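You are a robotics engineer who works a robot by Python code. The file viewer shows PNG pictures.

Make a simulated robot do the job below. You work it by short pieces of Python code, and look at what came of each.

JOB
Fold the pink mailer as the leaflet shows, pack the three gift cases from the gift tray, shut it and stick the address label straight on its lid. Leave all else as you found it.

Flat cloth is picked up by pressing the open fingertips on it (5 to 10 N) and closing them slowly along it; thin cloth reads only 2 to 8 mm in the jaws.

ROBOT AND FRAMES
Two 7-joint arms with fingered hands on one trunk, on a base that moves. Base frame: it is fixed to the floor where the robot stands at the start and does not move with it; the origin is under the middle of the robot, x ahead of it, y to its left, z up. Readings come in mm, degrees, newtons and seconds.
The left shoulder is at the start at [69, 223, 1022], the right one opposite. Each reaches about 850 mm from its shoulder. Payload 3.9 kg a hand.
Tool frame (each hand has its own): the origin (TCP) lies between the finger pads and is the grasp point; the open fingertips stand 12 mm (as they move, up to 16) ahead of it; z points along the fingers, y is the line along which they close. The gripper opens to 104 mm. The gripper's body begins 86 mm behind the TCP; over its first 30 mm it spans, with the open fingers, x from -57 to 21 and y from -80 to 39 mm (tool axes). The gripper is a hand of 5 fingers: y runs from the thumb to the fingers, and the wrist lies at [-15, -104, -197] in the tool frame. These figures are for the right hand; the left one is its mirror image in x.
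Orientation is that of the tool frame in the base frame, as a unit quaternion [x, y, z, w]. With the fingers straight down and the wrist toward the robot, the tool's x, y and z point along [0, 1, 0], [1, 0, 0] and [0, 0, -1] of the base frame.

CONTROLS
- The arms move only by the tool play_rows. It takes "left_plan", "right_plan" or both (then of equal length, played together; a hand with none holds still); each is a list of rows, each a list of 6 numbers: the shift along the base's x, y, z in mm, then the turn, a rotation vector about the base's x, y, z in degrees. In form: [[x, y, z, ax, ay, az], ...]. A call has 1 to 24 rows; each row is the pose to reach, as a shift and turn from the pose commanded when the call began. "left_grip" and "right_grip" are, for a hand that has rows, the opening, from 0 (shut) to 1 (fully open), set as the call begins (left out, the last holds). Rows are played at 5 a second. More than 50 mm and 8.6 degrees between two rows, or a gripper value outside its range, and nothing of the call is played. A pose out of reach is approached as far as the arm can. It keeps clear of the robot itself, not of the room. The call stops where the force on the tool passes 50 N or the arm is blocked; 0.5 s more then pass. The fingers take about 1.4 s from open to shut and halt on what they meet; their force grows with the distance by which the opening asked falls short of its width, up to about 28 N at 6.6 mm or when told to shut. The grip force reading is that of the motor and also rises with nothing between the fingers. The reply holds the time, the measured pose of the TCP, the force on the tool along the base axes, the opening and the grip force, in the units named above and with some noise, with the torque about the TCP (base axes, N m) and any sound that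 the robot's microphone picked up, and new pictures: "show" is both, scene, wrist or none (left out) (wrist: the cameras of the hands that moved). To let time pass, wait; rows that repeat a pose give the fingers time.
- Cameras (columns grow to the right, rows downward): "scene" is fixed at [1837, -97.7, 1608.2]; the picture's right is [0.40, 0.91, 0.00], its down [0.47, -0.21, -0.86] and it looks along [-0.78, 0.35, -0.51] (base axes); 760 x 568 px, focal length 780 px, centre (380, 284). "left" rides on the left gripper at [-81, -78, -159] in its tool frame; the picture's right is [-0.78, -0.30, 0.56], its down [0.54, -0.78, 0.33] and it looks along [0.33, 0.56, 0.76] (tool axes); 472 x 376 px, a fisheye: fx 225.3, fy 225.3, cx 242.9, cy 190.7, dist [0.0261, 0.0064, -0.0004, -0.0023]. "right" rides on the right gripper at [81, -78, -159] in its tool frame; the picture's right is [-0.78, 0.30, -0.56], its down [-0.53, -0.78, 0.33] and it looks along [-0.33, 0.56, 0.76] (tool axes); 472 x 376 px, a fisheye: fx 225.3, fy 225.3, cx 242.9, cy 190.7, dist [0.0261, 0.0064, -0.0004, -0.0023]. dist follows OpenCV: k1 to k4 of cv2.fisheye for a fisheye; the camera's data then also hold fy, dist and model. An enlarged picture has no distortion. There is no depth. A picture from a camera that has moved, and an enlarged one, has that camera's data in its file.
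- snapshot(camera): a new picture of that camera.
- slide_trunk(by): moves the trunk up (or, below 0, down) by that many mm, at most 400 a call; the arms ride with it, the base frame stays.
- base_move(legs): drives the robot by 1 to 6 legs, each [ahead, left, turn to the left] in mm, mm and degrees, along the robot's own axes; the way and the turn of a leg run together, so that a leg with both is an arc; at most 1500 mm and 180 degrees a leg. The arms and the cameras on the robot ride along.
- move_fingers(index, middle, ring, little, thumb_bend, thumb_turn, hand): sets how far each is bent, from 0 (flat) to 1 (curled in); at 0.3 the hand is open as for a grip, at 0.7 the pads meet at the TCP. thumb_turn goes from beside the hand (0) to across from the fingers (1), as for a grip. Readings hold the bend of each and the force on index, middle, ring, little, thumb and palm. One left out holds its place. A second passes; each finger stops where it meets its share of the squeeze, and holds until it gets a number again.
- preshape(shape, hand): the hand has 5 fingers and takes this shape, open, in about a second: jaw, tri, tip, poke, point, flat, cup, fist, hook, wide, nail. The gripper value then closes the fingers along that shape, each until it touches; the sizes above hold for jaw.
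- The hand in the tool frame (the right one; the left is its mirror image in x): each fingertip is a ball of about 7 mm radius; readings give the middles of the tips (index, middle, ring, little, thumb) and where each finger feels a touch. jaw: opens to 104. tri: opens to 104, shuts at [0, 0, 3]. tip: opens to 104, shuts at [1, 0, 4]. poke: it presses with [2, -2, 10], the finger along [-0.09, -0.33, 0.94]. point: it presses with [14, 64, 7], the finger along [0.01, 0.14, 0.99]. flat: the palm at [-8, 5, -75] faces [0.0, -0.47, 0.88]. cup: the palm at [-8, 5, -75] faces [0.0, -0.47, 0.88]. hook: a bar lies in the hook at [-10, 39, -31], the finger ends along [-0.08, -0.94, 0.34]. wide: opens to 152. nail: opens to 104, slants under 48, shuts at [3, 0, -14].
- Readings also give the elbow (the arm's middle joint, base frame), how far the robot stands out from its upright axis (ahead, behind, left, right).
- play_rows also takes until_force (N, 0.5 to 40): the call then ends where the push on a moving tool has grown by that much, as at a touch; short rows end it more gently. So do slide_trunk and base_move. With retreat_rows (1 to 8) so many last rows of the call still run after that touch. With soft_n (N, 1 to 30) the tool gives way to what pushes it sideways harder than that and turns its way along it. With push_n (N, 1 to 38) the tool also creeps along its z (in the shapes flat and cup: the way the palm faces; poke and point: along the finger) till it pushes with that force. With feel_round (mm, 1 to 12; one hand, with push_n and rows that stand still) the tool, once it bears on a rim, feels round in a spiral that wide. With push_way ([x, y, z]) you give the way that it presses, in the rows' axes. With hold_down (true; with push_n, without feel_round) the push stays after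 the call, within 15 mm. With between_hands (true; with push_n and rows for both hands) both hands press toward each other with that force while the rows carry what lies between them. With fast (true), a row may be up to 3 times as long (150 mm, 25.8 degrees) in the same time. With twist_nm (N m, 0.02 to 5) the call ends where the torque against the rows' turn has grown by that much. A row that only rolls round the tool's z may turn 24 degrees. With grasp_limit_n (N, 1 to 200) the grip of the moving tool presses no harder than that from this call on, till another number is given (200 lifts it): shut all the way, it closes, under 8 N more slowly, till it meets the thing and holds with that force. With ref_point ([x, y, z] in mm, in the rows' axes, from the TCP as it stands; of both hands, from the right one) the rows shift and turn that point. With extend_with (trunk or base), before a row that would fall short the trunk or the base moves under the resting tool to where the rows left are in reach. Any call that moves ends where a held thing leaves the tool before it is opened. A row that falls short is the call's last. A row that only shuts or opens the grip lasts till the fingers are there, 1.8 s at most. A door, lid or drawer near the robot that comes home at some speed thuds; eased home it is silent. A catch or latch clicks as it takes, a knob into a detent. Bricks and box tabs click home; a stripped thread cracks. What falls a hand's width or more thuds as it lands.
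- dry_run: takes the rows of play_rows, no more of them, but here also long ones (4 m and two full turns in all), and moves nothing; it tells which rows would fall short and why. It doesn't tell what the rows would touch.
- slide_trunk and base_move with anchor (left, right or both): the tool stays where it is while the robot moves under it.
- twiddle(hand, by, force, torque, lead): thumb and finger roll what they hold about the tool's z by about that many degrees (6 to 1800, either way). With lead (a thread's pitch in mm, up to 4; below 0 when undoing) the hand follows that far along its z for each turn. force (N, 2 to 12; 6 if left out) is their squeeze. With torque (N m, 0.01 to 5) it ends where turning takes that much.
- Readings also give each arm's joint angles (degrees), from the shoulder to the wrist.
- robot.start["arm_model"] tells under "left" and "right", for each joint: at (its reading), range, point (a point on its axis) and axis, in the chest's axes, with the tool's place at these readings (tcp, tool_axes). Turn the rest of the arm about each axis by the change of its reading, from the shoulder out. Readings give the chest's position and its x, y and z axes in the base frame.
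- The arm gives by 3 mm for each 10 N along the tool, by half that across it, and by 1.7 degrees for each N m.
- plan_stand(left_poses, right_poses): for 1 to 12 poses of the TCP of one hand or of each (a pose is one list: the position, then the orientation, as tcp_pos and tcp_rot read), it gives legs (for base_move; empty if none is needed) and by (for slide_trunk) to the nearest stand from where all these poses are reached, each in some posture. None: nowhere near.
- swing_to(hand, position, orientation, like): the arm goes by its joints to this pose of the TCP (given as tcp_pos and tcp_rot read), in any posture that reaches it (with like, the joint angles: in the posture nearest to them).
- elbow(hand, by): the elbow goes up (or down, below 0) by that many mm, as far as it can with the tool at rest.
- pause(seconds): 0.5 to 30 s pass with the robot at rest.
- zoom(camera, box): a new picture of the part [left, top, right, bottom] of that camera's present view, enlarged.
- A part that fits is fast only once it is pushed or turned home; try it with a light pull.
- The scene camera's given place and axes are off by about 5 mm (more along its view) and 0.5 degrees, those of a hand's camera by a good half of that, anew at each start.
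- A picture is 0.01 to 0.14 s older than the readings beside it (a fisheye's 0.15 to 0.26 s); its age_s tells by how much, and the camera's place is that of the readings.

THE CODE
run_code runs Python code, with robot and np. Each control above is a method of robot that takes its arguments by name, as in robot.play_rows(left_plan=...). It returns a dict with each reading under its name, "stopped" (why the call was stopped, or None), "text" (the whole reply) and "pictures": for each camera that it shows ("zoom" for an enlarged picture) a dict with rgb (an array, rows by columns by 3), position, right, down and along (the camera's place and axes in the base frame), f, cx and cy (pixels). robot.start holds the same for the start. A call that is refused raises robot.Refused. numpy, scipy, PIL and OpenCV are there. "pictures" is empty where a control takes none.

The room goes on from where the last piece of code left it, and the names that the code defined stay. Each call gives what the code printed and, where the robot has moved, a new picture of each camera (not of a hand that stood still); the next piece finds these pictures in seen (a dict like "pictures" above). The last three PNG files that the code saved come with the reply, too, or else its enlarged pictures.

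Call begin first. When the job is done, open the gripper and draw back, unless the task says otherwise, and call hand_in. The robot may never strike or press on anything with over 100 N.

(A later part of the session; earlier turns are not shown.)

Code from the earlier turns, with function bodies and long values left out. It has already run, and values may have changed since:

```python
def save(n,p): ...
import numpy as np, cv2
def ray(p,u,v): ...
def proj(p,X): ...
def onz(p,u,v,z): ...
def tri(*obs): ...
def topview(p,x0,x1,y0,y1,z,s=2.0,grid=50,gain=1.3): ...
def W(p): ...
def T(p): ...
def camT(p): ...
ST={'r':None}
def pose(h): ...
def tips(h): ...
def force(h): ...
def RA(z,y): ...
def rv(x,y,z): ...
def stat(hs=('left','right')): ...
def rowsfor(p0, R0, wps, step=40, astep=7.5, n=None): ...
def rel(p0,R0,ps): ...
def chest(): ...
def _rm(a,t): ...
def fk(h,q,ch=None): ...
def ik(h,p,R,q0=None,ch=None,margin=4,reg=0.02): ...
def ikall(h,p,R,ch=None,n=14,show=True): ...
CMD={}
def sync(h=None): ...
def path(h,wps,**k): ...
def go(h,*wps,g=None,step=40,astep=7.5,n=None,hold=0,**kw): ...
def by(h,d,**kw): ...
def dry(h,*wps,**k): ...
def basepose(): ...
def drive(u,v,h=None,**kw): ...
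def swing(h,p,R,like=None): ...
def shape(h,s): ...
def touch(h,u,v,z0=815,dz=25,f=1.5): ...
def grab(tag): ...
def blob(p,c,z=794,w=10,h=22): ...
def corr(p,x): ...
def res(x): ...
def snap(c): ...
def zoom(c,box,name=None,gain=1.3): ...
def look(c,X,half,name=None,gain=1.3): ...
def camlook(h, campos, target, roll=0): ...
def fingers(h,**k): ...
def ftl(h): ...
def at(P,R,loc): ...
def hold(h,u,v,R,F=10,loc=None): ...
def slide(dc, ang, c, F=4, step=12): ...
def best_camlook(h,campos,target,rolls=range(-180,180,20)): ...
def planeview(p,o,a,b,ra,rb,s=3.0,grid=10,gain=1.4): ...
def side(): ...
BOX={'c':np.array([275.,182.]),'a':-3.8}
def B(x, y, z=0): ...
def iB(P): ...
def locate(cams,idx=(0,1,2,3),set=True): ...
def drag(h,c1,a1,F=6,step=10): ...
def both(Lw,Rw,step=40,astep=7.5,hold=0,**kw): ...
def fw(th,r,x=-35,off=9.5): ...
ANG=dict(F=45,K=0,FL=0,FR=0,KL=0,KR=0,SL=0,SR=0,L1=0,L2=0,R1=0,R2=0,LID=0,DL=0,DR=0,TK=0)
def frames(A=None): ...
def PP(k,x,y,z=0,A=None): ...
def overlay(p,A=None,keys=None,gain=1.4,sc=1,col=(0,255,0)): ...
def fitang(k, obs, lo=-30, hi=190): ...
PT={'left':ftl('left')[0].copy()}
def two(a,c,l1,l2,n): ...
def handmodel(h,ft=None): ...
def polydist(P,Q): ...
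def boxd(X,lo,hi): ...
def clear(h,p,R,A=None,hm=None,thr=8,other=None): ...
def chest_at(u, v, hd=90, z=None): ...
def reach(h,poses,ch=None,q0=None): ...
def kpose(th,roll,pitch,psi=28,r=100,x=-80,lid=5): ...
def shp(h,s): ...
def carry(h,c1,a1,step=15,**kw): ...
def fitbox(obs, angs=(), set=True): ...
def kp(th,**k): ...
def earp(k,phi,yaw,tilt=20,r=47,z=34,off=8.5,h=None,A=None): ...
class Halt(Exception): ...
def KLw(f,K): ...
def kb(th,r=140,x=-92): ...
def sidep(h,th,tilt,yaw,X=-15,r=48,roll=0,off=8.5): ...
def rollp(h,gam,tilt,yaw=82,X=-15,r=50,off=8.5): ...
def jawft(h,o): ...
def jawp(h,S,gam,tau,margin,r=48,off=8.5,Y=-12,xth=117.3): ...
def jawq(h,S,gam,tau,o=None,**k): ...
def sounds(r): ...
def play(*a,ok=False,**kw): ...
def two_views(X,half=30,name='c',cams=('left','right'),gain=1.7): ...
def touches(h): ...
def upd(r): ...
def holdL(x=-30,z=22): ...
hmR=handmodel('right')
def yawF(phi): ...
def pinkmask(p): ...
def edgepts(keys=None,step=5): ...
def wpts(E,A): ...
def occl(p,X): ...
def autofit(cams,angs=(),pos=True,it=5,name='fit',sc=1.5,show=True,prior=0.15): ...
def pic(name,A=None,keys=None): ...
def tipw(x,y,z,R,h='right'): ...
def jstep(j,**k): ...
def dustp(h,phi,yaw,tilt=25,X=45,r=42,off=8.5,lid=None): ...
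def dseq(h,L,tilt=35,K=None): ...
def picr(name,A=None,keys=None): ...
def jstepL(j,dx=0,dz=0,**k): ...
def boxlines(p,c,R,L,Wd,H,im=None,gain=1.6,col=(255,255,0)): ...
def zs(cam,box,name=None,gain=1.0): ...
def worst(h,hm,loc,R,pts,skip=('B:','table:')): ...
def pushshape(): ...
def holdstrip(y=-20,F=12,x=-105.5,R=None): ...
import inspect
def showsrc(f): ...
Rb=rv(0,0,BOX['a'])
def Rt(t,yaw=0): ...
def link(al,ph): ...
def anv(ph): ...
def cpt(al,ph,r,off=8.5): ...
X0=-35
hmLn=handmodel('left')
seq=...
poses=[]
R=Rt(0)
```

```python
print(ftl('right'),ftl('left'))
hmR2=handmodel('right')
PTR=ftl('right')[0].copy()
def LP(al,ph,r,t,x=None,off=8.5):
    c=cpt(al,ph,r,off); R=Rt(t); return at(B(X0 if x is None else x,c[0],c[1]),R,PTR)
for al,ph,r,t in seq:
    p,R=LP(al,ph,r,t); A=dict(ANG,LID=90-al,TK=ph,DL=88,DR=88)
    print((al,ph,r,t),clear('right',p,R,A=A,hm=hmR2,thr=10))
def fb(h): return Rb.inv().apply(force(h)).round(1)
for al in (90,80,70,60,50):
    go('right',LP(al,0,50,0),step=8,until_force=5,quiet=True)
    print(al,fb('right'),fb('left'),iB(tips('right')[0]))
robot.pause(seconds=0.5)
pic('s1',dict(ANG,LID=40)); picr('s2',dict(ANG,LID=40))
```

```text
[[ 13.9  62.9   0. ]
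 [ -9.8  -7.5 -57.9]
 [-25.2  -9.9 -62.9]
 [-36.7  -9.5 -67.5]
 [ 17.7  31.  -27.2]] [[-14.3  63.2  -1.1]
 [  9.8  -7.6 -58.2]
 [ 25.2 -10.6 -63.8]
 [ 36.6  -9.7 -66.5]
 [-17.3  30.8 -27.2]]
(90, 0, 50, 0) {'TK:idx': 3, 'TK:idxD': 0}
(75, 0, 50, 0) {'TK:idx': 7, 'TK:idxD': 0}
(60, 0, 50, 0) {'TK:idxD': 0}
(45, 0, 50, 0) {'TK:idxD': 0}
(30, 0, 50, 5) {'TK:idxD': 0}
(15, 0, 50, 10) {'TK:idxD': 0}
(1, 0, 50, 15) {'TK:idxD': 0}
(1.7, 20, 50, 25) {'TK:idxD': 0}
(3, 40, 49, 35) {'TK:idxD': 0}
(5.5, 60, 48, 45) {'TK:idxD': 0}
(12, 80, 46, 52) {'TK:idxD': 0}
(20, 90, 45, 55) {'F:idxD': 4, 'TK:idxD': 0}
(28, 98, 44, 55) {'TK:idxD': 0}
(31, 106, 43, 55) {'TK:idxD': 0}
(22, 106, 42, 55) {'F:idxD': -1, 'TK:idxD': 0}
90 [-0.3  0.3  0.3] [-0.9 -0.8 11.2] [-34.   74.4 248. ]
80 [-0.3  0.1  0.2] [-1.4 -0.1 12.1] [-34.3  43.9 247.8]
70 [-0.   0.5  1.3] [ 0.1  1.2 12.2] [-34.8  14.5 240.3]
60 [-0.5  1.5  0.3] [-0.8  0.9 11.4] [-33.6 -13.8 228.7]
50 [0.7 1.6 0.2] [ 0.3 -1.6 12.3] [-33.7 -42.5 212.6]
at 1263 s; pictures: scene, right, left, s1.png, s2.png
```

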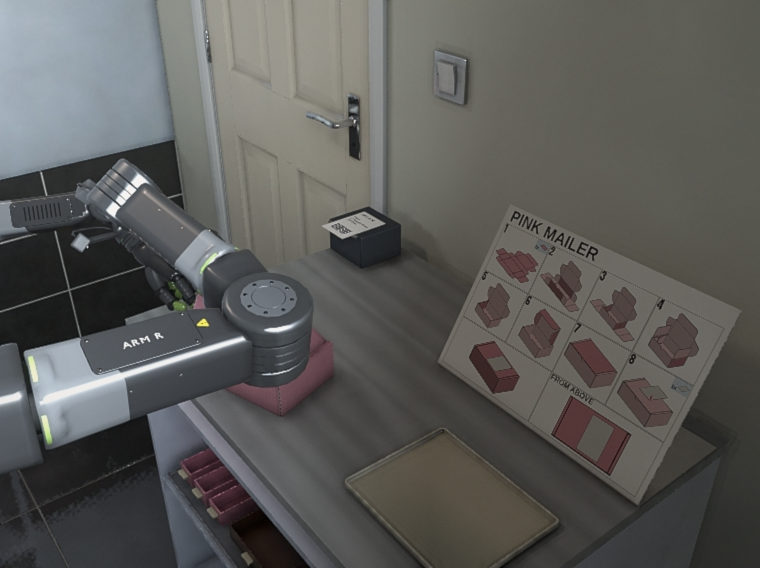

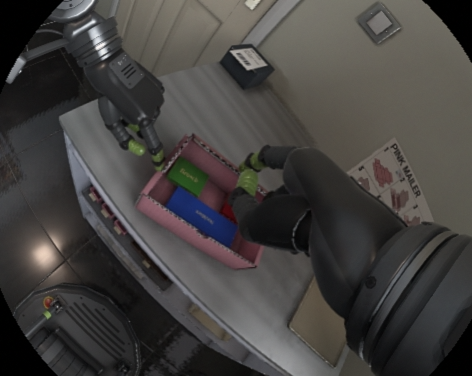

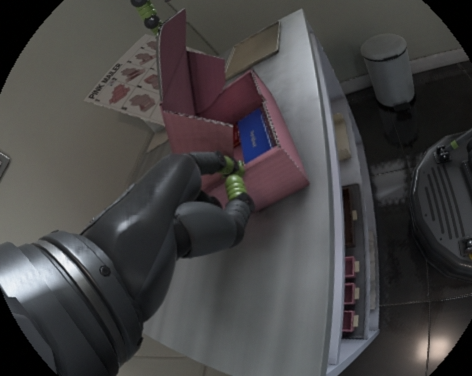

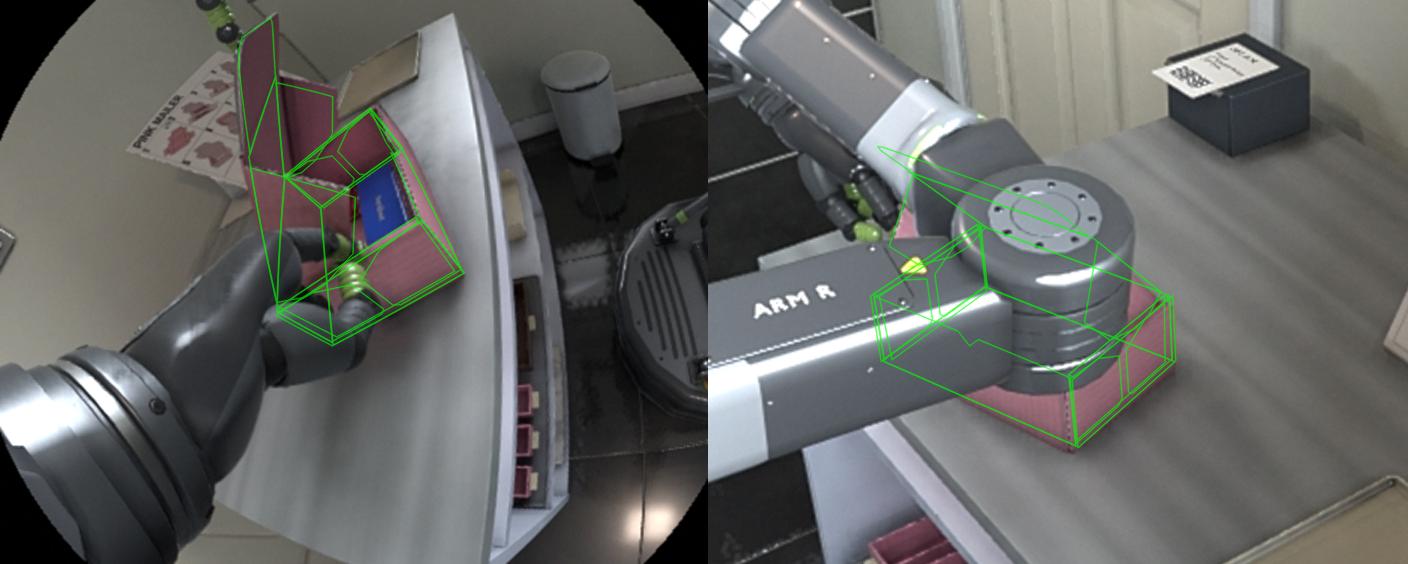

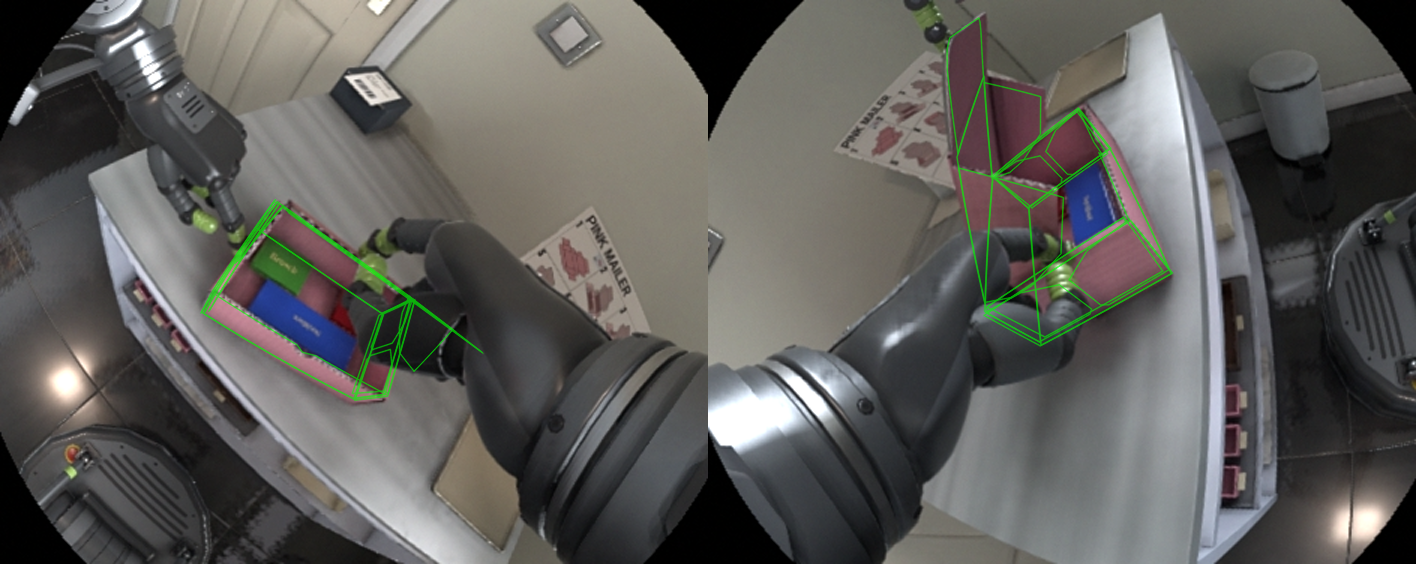

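```python
ANG['LID']=40
autofit(['left','right','scene'],angs=('LID','TK','DL','DR'),pos=True)
print(BOX,ANG)
look('left',B(0,20,70),70,'z1')
look('right',B(-60,0,70),70,'z2')
```

```text
Traceback (most recent call last):
  File "code216", line 2, in <module>
    autofit(['left','right','scene'],angs=('LID','TK','DL','DR'),pos=True)
    ~~~~~~~^^^^^^^^^^^^^^^^^^^^^^^^^^^^^^^^^^^^^^^^^^^^^^^^^^^^^^^^^^^^^^^
  File "code125", line 27, in autofit
    m=pinkmask(p).astype(np.uint8); m=cv2.morphologyEx(m,cv2.MORPH_CLOSE,np.ones((3,3),np.uint8))
      ~~~~~~~~^^^
  File "code125", line 3, in pinkmask
    im=cv2.GaussianBlur(p['rgb'].astype(np.float32),(0,0),0.7); r,g,b=im[...,0],im[...,1],im[...,2]
                        ~^^^^^^^
TypeError: string indices must be integers, not 'str'
at 1263 s; pictures: none, as the robot has not moved
```

```python
def cams(*n): return [snap(c) for c in (n or ('left','right','scene'))]
print(autofit(cams(),angs=('LID','TK'),pos=True))
print(BOX,ANG)
look('left',B(0,20,70),70,'z1')
look('right',B(-60,0,70),70,'z2')
```

```text
box [307.5 120.4] 16.9 {'LID': 36.7, 'TK': 11.2} n [269, 209, 205] med 1.67
None
{'c': array([307.5, 120.4]), 'a': 16.894935812781593} {'F': 90, 'K': 90, 'FL': 89, 'FR': 90, 'KL': 90, 'KR': 90, 'SL': 90, 'SR': 90, 'L1': 90, 'L2': 90, 'R1': 90, 'R2': 90, 'LID': 36.74534055173867, 'DL': 84.84059552607185, 'DR': 82.39900017470858, 'TK': 11.182353189596931}
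at 1263 s; pictures: z1.png, z2.png
```

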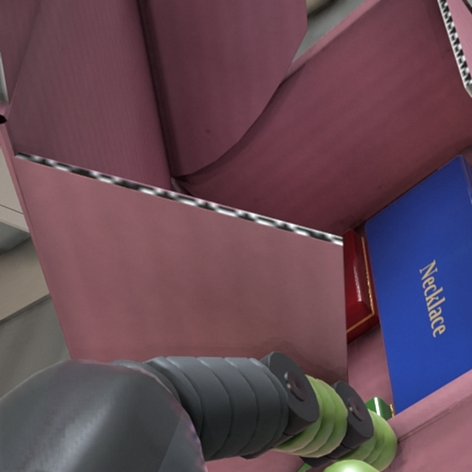

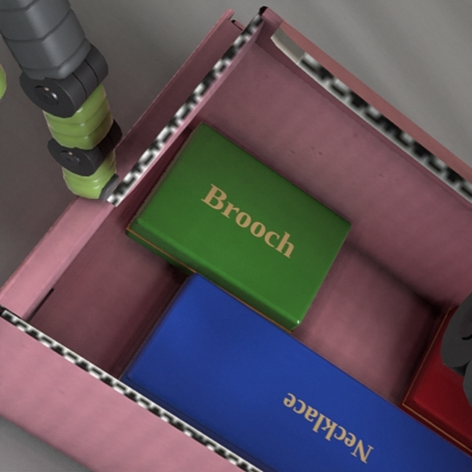

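```python
Rb=rv(0,0,BOX['a']); ex=Rb.apply([1,0,0]); ey=Rb.apply([0,1,0])
print(iB(tips('left')[0]),iB(tips('right')[0]))
look('right',B(-103,-12,74),22,'z1')
look('left',B(100,40,72),30,'z2')
look('left',B(-105,-12,72),25,'z3')
```

```text
[-110.6  -18.1   74.9] [-35.3 -39.  212.6]
at 1263 s; pictures: z1.png, z2.png, z3.png
```

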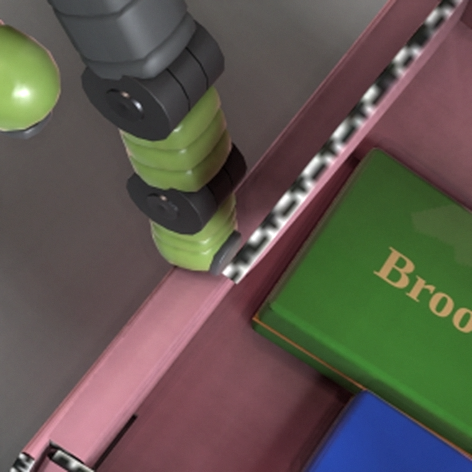

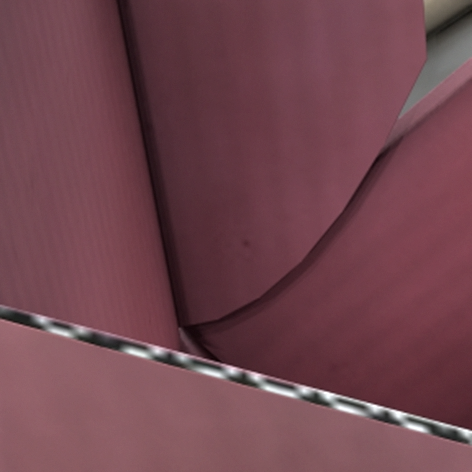

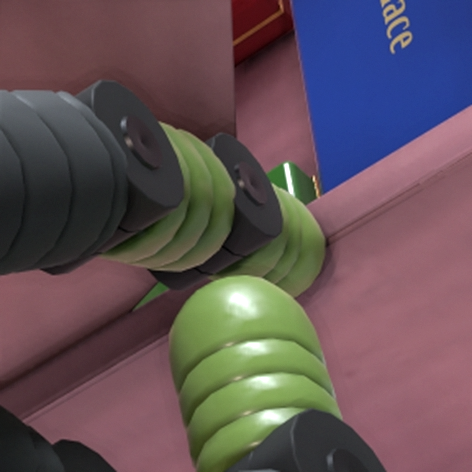

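```python
for al in (58,66,74,82):
    go('right',LP(al,0,50,0,off=10),step=10,until_force=5,quiet=True)
    print(al,fb('right'))
go('right',LP(86,0,50,0,off=12),step=10,quiet=True)
X0=-68
go('right',LP(86,0,50,0,off=12),step=10,until_force=4,quiet=True)
go('left',CMD['left'],hold=6,push_n=16,push_way=[0,0,-1],hold_down=True,quiet=True)
print(fb('left'),iB(tips('left')[0]))
for al,t in ((76,0),(66,0),(56,0),(48,0),(40,2),(32,5)):
    go('right',LP(al,5,49,t),step=8,until_force=5,quiet=True)
    print(al,fb('right'),fb('left'),iB(tips('right')[0]))
robot.pause(seconds=0.5)
ANG['LID']=58; ANG['TK']=8
autofit(cams(),angs=('LID','TK'),pos=True)
pic('s1'); picr('s2')
```

```text
58 [0.  0.  0.8]
66 [0.7 0.3 0.2]
74 [ 0.2 -0.1  0.1]
82 [-0.   0.4  0.7]
[-0.9 -1.  18.7] [-110.   -16.1   73.9]
76 [-0.5  0.4 -0.4] [ 0.3  0.2 15.6] [-67.1  27.6 243.6]
66 [-0.3  0.2 -0.4] [ 0.5 -0.3 17.5] [-65.9  -2.3 234.9]
56 [-0.6  0.7  0.5] [ 1.3 -0.3 16.4] [-67.6 -29.  220.4]
48 [-0.8  1.3 -0.7] [ 0.7 -0.9 15.5] [-68.5 -49.6 207.8]
40 [-0.7  1.7  0.5] [ 0.6 -0.2 16.1] [-67.6 -67.8 188.1]
32 [-1.5  0.3  0. ] [-0.4 -0.2 15.2] [-65.3 -83.5 169. ]
box [308.8 120.4] 17.3 {'LID': 57.6, 'TK': 4.8} n [300, 144, 205] med 1.42
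at 1284 s; pictures: scene, right, left, s1.png, s2.png
```

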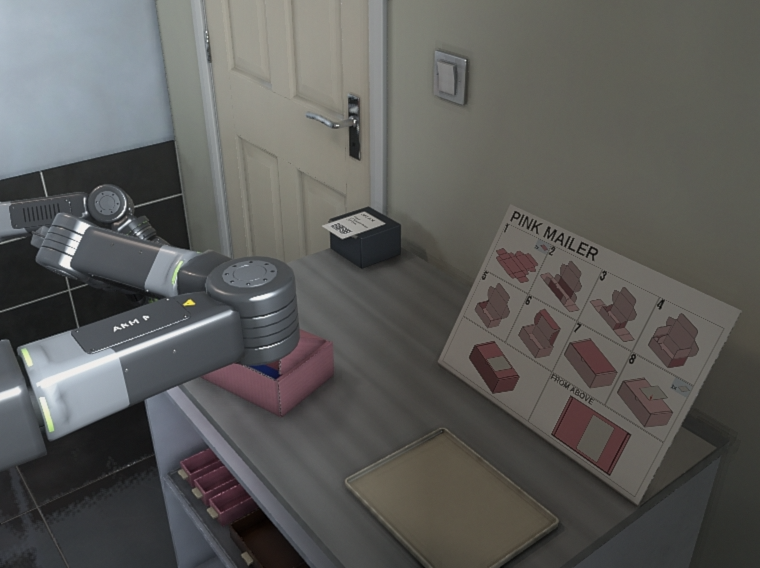

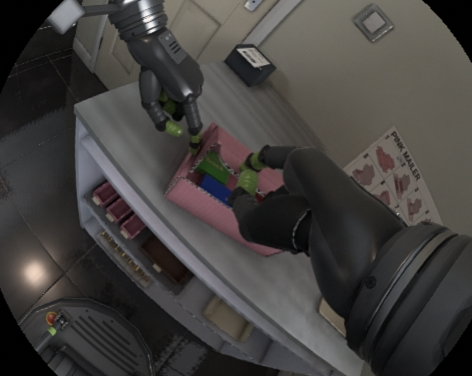

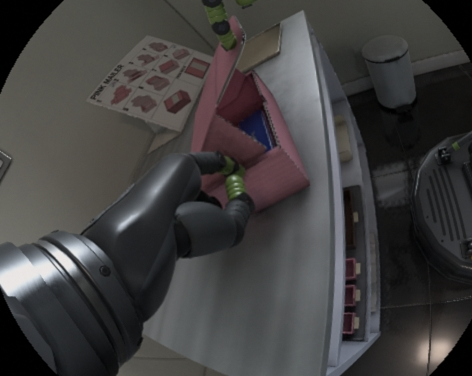

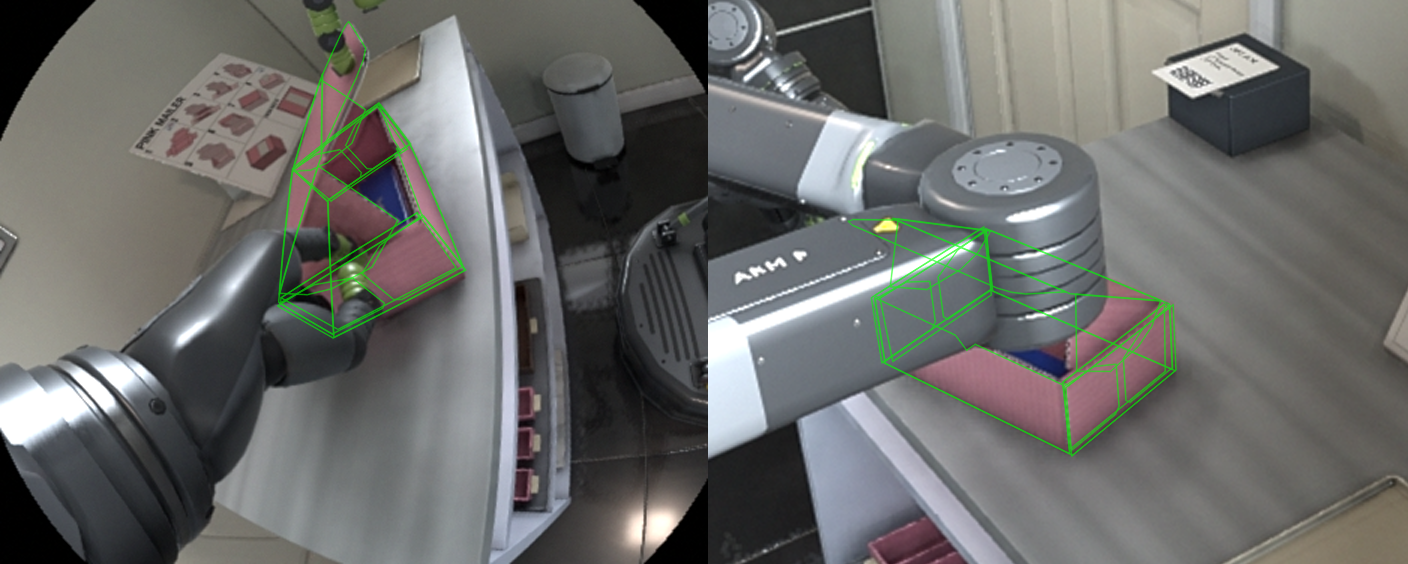

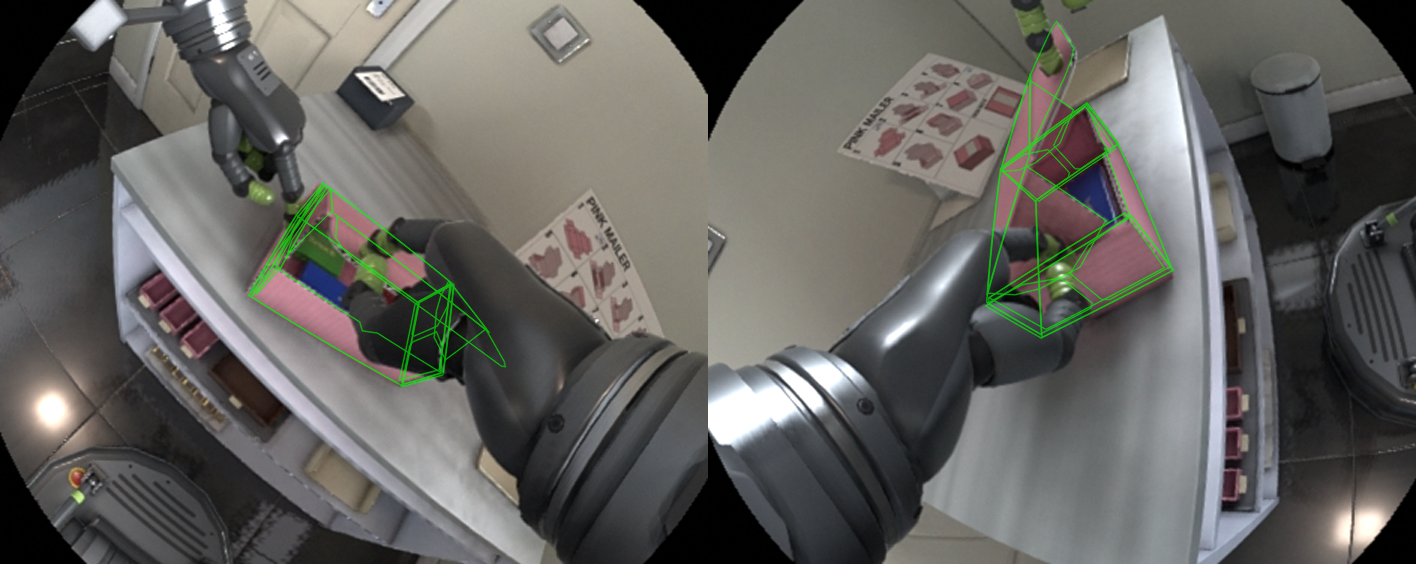

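```python
Rb=rv(0,0,BOX['a']); ex=Rb.apply([1,0,0]); ey=Rb.apply([0,1,0])
for al,ph,t in ((24,6,8),(16,6,11),(10,6,14),(6,7,16),(3,8,18),(1.5,12,20)):
    go('right',LP(al,ph,49,t),step=5,until_force=5,quiet=True,hold=2)
    print(al,ph,fb('right'),fb('left'),iB(tips('right')[0]))
ANG['LID']=88; ANG['TK']=12; ANG['DL']=88;ANG['DR']=88
autofit(cams(),angs=('LID','TK'),pos=True)
pic('s1'); picr('s2')
```

```text
24 6 [-0.2  1.2  0.2] [-0.1 -0.4 16.2] [-68.3 -94.6 145.9]
16 6 [-0.3  0.2  1.4] [-0.9 -0.4 16. ] [ -67.6 -103.   122.4]
10 6 [1.4 0.7 0.6] [-1.5 -0.2 15.1] [ -67.4 -107.8  104.5]
6 7 [0.9 0.7 1.2] [ 0.9 -0.1 14.9] [ -66.9 -108.5   91.6]
3 8 [0.1 1.3 0.9] [-0.5  0.8 14.8] [ -67.5 -112.    81.4]
1.5 12 [-0.2 -0.8  1.3] [-0.2  0.1 14.7] [ -67.4 -110.8   72.5]
box [304.9 120.9] 17.5 {'LID': 86.2, 'TK': 15.2} n [219, 128, 201] med 1.95
at 1295 s; pictures: scene, right, left, s1.png, s2.png
```

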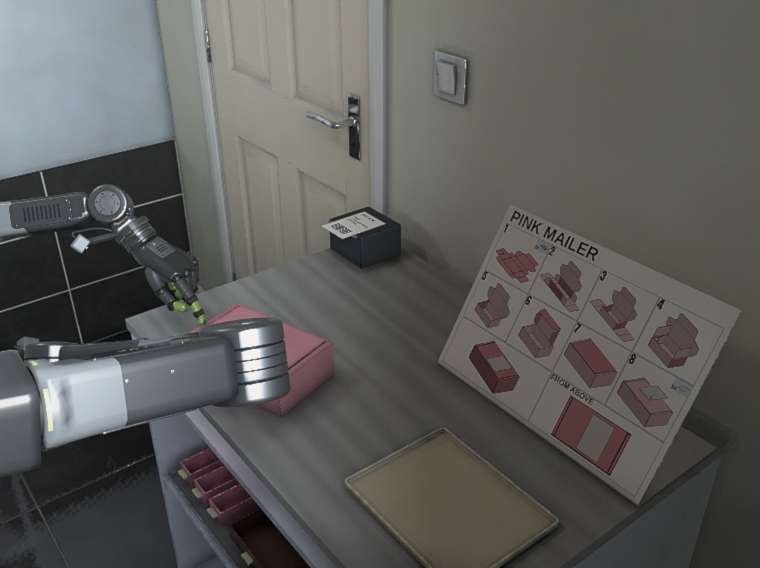

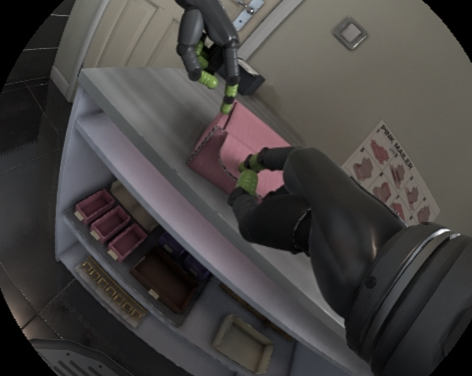

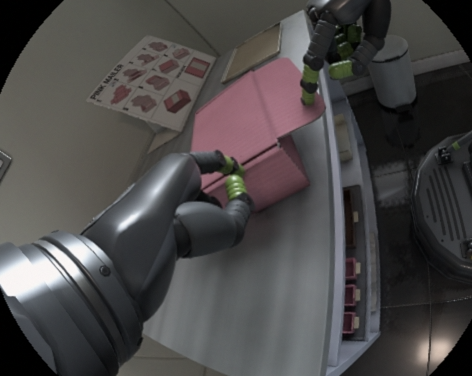

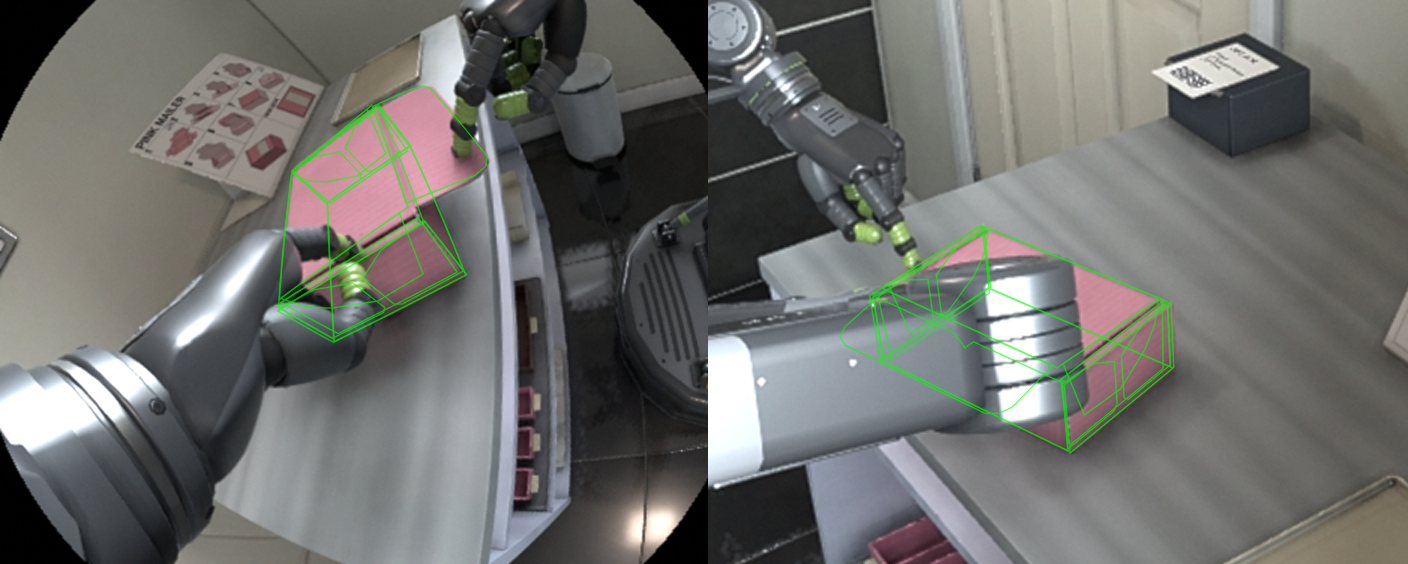

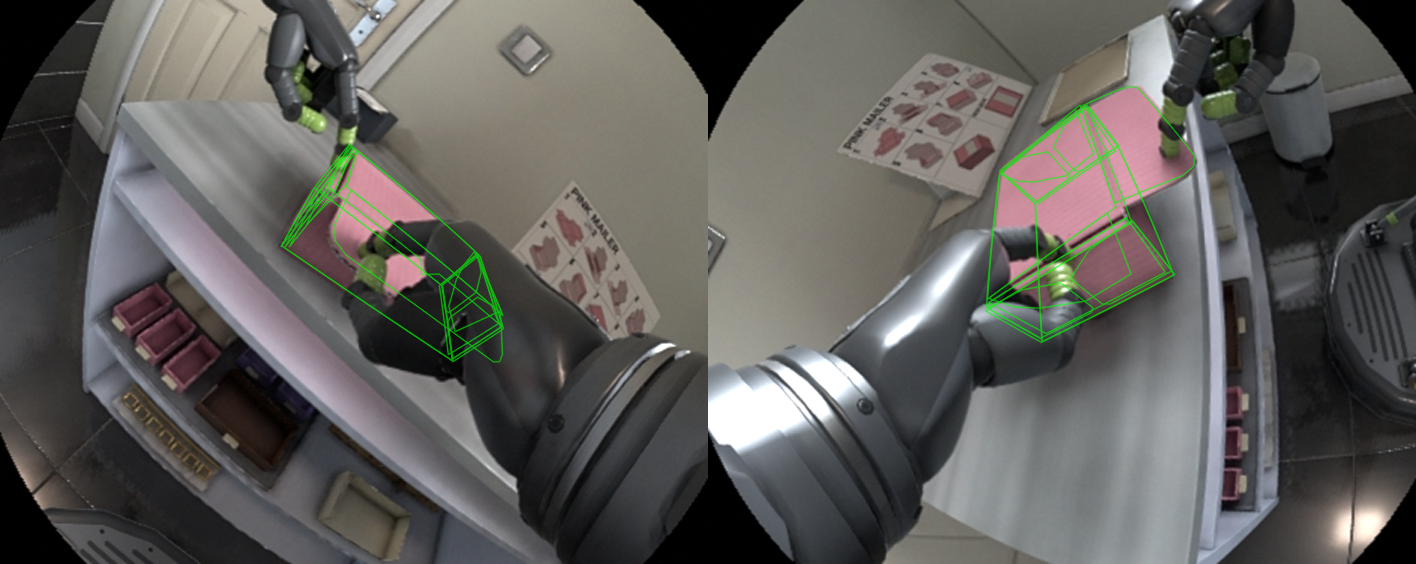

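```python
BOX['c']=np.array([307.0,120.6]); BOX['a']=17.3
Rb=rv(0,0,BOX['a']); ex=Rb.apply([1,0,0]); ey=Rb.apply([0,1,0])
for al,ph,r,t in ((2.5,20,49,25),(3,30,49,30),(4,40,49,35),(5,50,48,40),(6.5,60,48,45),(9,70,47,49),(13,80,46,52)):
    go('right',LP(al,ph,r,t),step=4,astep=2.5,until_force=6,quiet=True,hold=2)
    print(al,ph,fb('right'),fb('left'),iB(tips('right')[0]).round(1),cpt(al,ph,r).round(1))
ANG['LID']=77; ANG['TK']=80
pic('s1'); picr('s2')
```

```text
2.5 20 [1.9 0.2 2.1] [ 0.3 -0.2 15.8] [ -66.9 -110.2   70.1] [-111.7   68.5]
3 30 [ 0.4 -3.6  5.6] [-0.8  0.2 14.7] [ -68.  -109.7   65.3] [-109.8   61.6]
4 40 [-0.4 -2.4  4.6] [ 0.8  1.1 14.1] [ -67.3 -107.4   59.4] [-106.8   56.6]
5 50 [ 1.4 -6.1  3.9] [ 2.   1.1 15.4] [ -67.5 -104.6   53.2] [-102.    52.8]
6.5 60 [ 0.3 -5.7  3.3] [-1.2  1.4 16.1] [ -71.9 -100.    56.2] [-97.1  50.6]
9 70 [-0.7 -6.4  1.8] [ 0.4  1.6 15.8] [-69.5 -95.1  55.6] [-91.1  52.7]
13 80 [ 1.  -6.2  3.1] [ 0.7  2.6 16.3] [-68.9 -87.2  63.1] [-85.   59.5]
at 1306 s; pictures: scene, right, s1.png, s2.png
```

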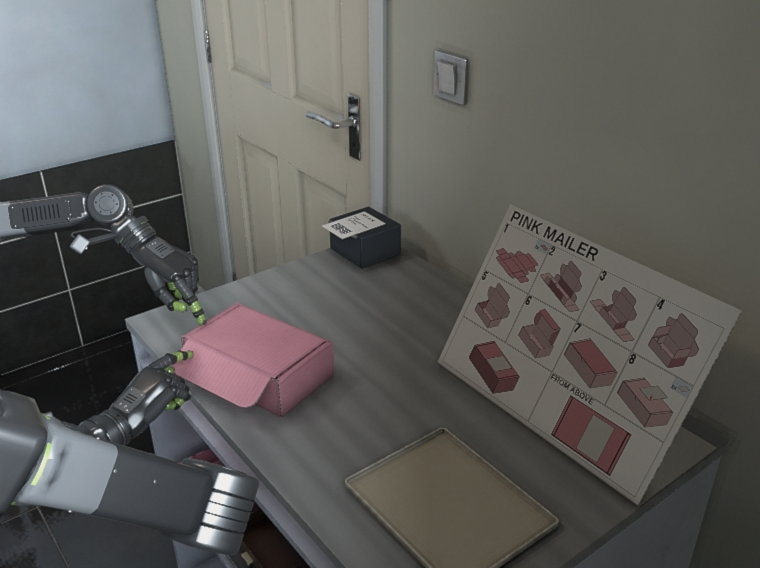

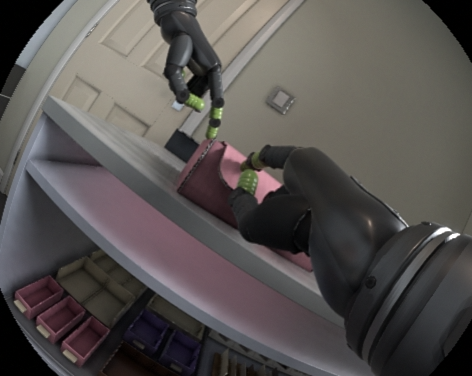

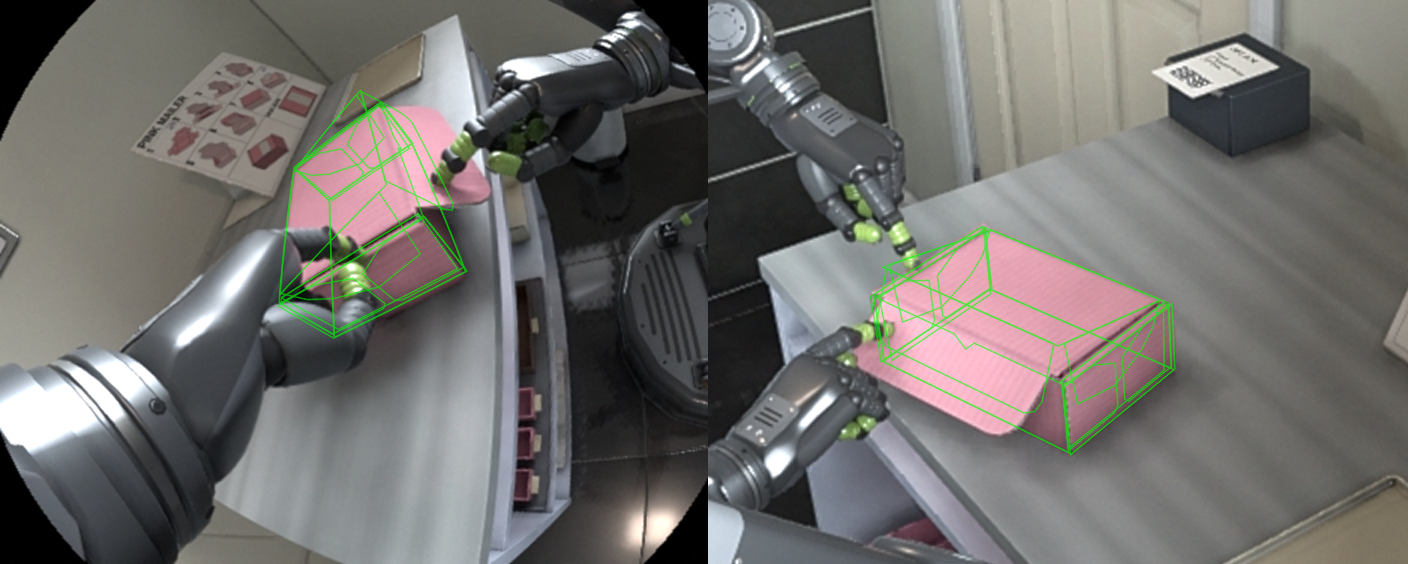

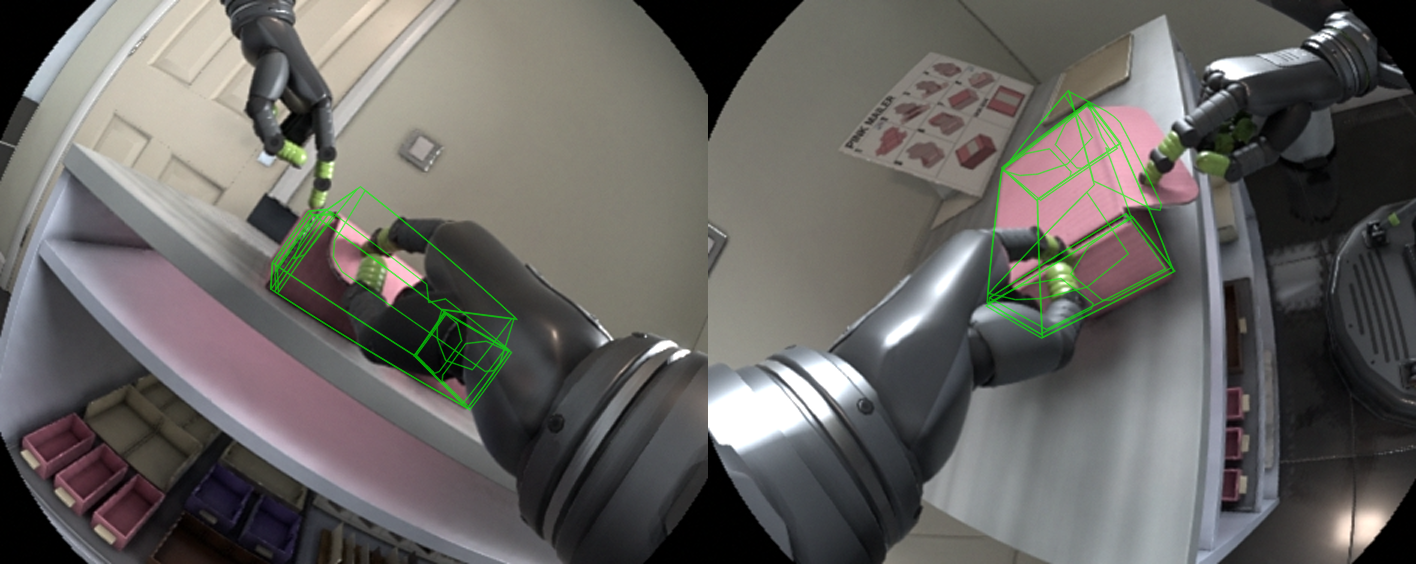

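```python
ANG['LID']=86; ANG['TK']=48
autofit(cams(),angs=('LID','TK'),pos=True)
look('left',B(-85,-80,60),45,'z1')
look('right',B(-85,-80,60),45,'z2')
look('scene',B(95,-70,60),45,'z3')
print(ftl('right'), ST['right'] if False else '')
print(robot.pause(seconds=0.5)['text'][:1800])
```

```text
box [304.9 121.4] 17.1 {'LID': 88.0, 'TK': 36.8} n [221, 145, 253] med 2.01
[[ 12.6  63.6  -0.1]
 [ -9.8  -7.5 -57.9]
 [-25.2  -9.9 -62.9]
 [-36.7  -9.5 -67.5]
 [ 17.7  31.  -27.2]] 
time_s: 1306.1
left_tcp_pos: [624.4, 53.8, 853.5]
left_tcp_rot: [0.437, 0.895, 0.082, 0.04]
left_contact_force: [-0.6, 1.5, 16.1]
left_mean force: [-0.96, 1.97, 16.2]
left_still pressing with: 16
left_moment: [0.38, -1.03, 0.15]
left_opening: 95.9
left_finger_force: 0.0
left_shape: point
left_bend: [0.29, 1.0, 1.0, 1.0, 0.99, 0.87]
left_finger forces: [16.7, 0.1, 0.0, 0.1, 0.0, 0.1]
left_fingertips: [[-14.5, 62.2, -0.1], [9.8, -7.6, -58.2], [25.2, -10.6, -63.8], [36.6, -9.7, -66.5], [-17.3, 30.8, -27.2]]
left_touch: [[-17.1, 66.6, 4.8], -, -, -, -]
left_joint angles: [38.1, 61.7, -38.9, 99.1, 101.1, -58.0, -48.9]
left_elbow: [458.5, -318.2, 1021.3]
right_tcp_pos: [784.7, 15.7, 804.1]
right_tcp_rot: [-0.243, 0.862, 0.429, -0.12]
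right_contact_force: [4.0, -4.5, 3.3]
right_mean force: [3.69, -5.07, 2.52]
right_moment: [0.33, 0.25, 0.01]
right_opening: 0.0
right_finger_force: 0.0
right_shape: point
right_bend: [0.28, 1.0, 1.0, 1.0, 0.98, 0.87]
right_finger forces: [6.1, 0.0, 0.0, 0.0, 0.0, 0.0]
right_fingertips: [[13.8, 63.3, -0.1], [-9.8, -7.5, -57.9], [-25.2, -9.9, -62.9], [-36.7, -9.5, -67.5], [17.7, 31.0, -27.2]]
right_touch: [[12.6, 62.0, 4.1], -, -, -, -]
right_joint angles: [51.3, 7.8, -113.5, 102.4, -47.8, -91.7, 103.2]
right_elbow: [1164.2, -16.4, 923.9]
trunk travel left (down, up): [-266.0, 126.0]
robot x, y, heading: [986.1, -333.4, 103.5]
stands out: [517.0, 387.0, 583.0, 313.0]
chest position: [984.5, -345.2, 1151.4]
chest axes: [[-0.2329, 0.9709, -0.0563], [-0.9724, -0.2333, -0.0008], [-0.0139, 0.0545, 0.9984]]
at 1306 s; pictures: scene, z1.png, z2.png, z3.png
```

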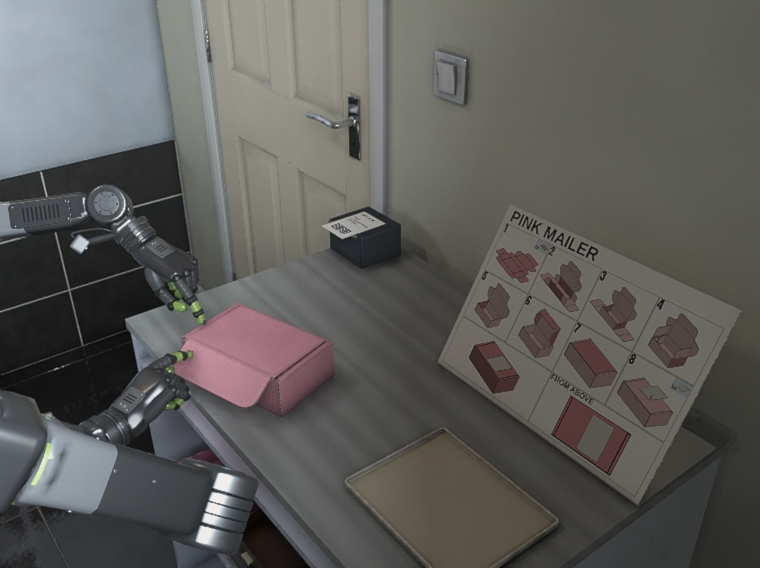

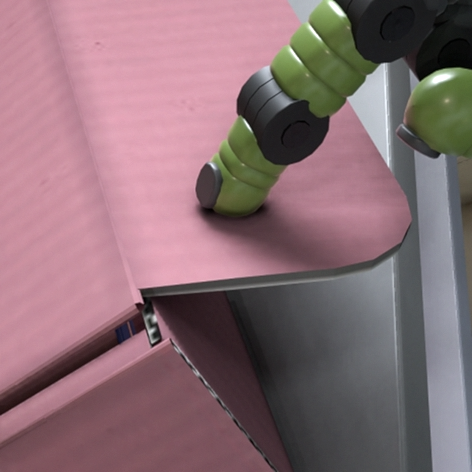

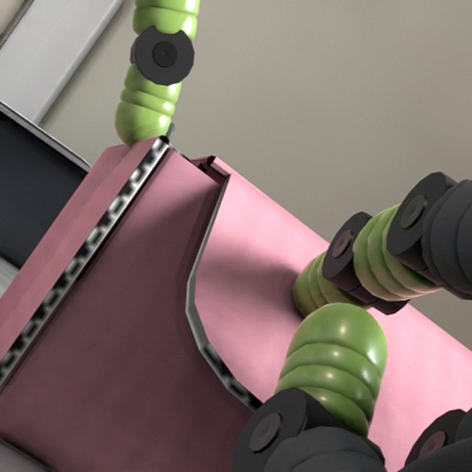

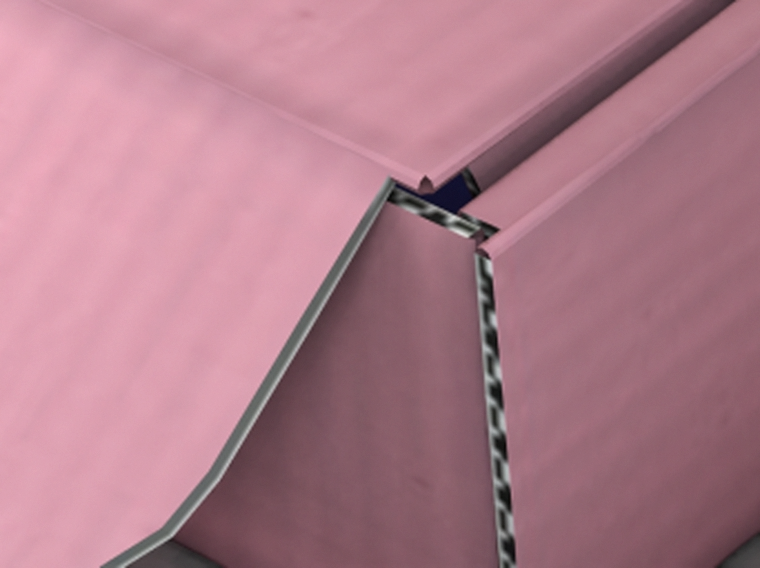

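```python
BOX['c']=np.array([305.5,121.1]); BOX['a']=17.2
Rb=rv(0,0,BOX['a']); ex=Rb.apply([1,0,0]); ey=Rb.apply([0,1,0])
def tipm(): return iB(tips('right')[0])
def tipc():
    p,R=CMD['right']; return iB(p+R.apply(PTR))
def servo(yz,t,x=None,F=7,it=2,step=3,maxlag=7):
    des=np.array([X0 if x is None else x,yz[0],yz[1]])
    for i in range(it):
        lag=tipc()-tipm(); lag[0]=0
        n=np.linalg.norm(lag); lag=lag*min(1,maxlag/max(n,1e-6))*0.8
        go('right',at(B(*(des+lag)),Rt(t),PTR),step=step,astep=2.5,until_force=F,quiet=True,hold=2)
        if np.linalg.norm((tipm()-des)[1:])<1.2: break
    print(np.round(des[1:],1),'tip',tipm().round(1),'cmd',tipc().round(1),'F',fb('right'),'L',fb('left'))
print(tipm(),tipc())
for r in (34,42,50):
    servo(cpt(2.5,41,r,6.5),52,it=1)
for ph in (47,54,60):
    servo(cpt(anv(ph)-0.5,ph,50,6.5),54)
ANG['LID']=85; ANG['TK']=60
autofit(cams(),angs=('LID','TK'),pos=False)
look('left',B(-85,-80,60),45,'z1')
look('scene',B(95,-70,60),45,'z3')
```

```text
[-67.5 -88.2  63.1] [-66.6 -86.   59.5]
[-93.  59.] tip [-67.5 -91.3  63. ] cmd [-68.  -91.3  56.2] F [ 0.7 -2.1  4.7] L [-0.7  1.  17. ]
[-99.3  54.1] tip [-68.8 -99.8  55.5] cmd [-68.  -99.3  48.6] F [ 0.5 -0.8  6.8] L [-0.5  0.7 16.1]
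[-105.6   49.1] tip [ -68.7 -107.3   43.3] cmd [ -68.  -105.1   43.5] F [-1.1 -1.3  5.7] L [-0.3  2.3 15.7]
[-102.8   46.4] tip [-69.6 -99.6  50.4] cmd [-68.  -99.9  49.4] F [ 0.1 -3.   1.3] L [-0.8  0.5 16.7]
[-99.2  43.9] tip [ -69.  -100.7   45.3] cmd [-68.  -98.3  39. ] F [-0.2 -2.5  6.5] L [-0.5  1.8 16.2]
[-95.9  42.6] tip [-68.3 -97.4  43.8] cmd [-68.  -92.5  39.3] F [-0.2 -6.8  6.4] L [-0.4  1.1 15.1]
box [305.5 121.1] 17.2 {'LID': 87.8, 'TK': 50.6} n [224, 152, 257] med 2.11
at 1318 s; pictures: scene, right, left, z1.png, z3.png
```

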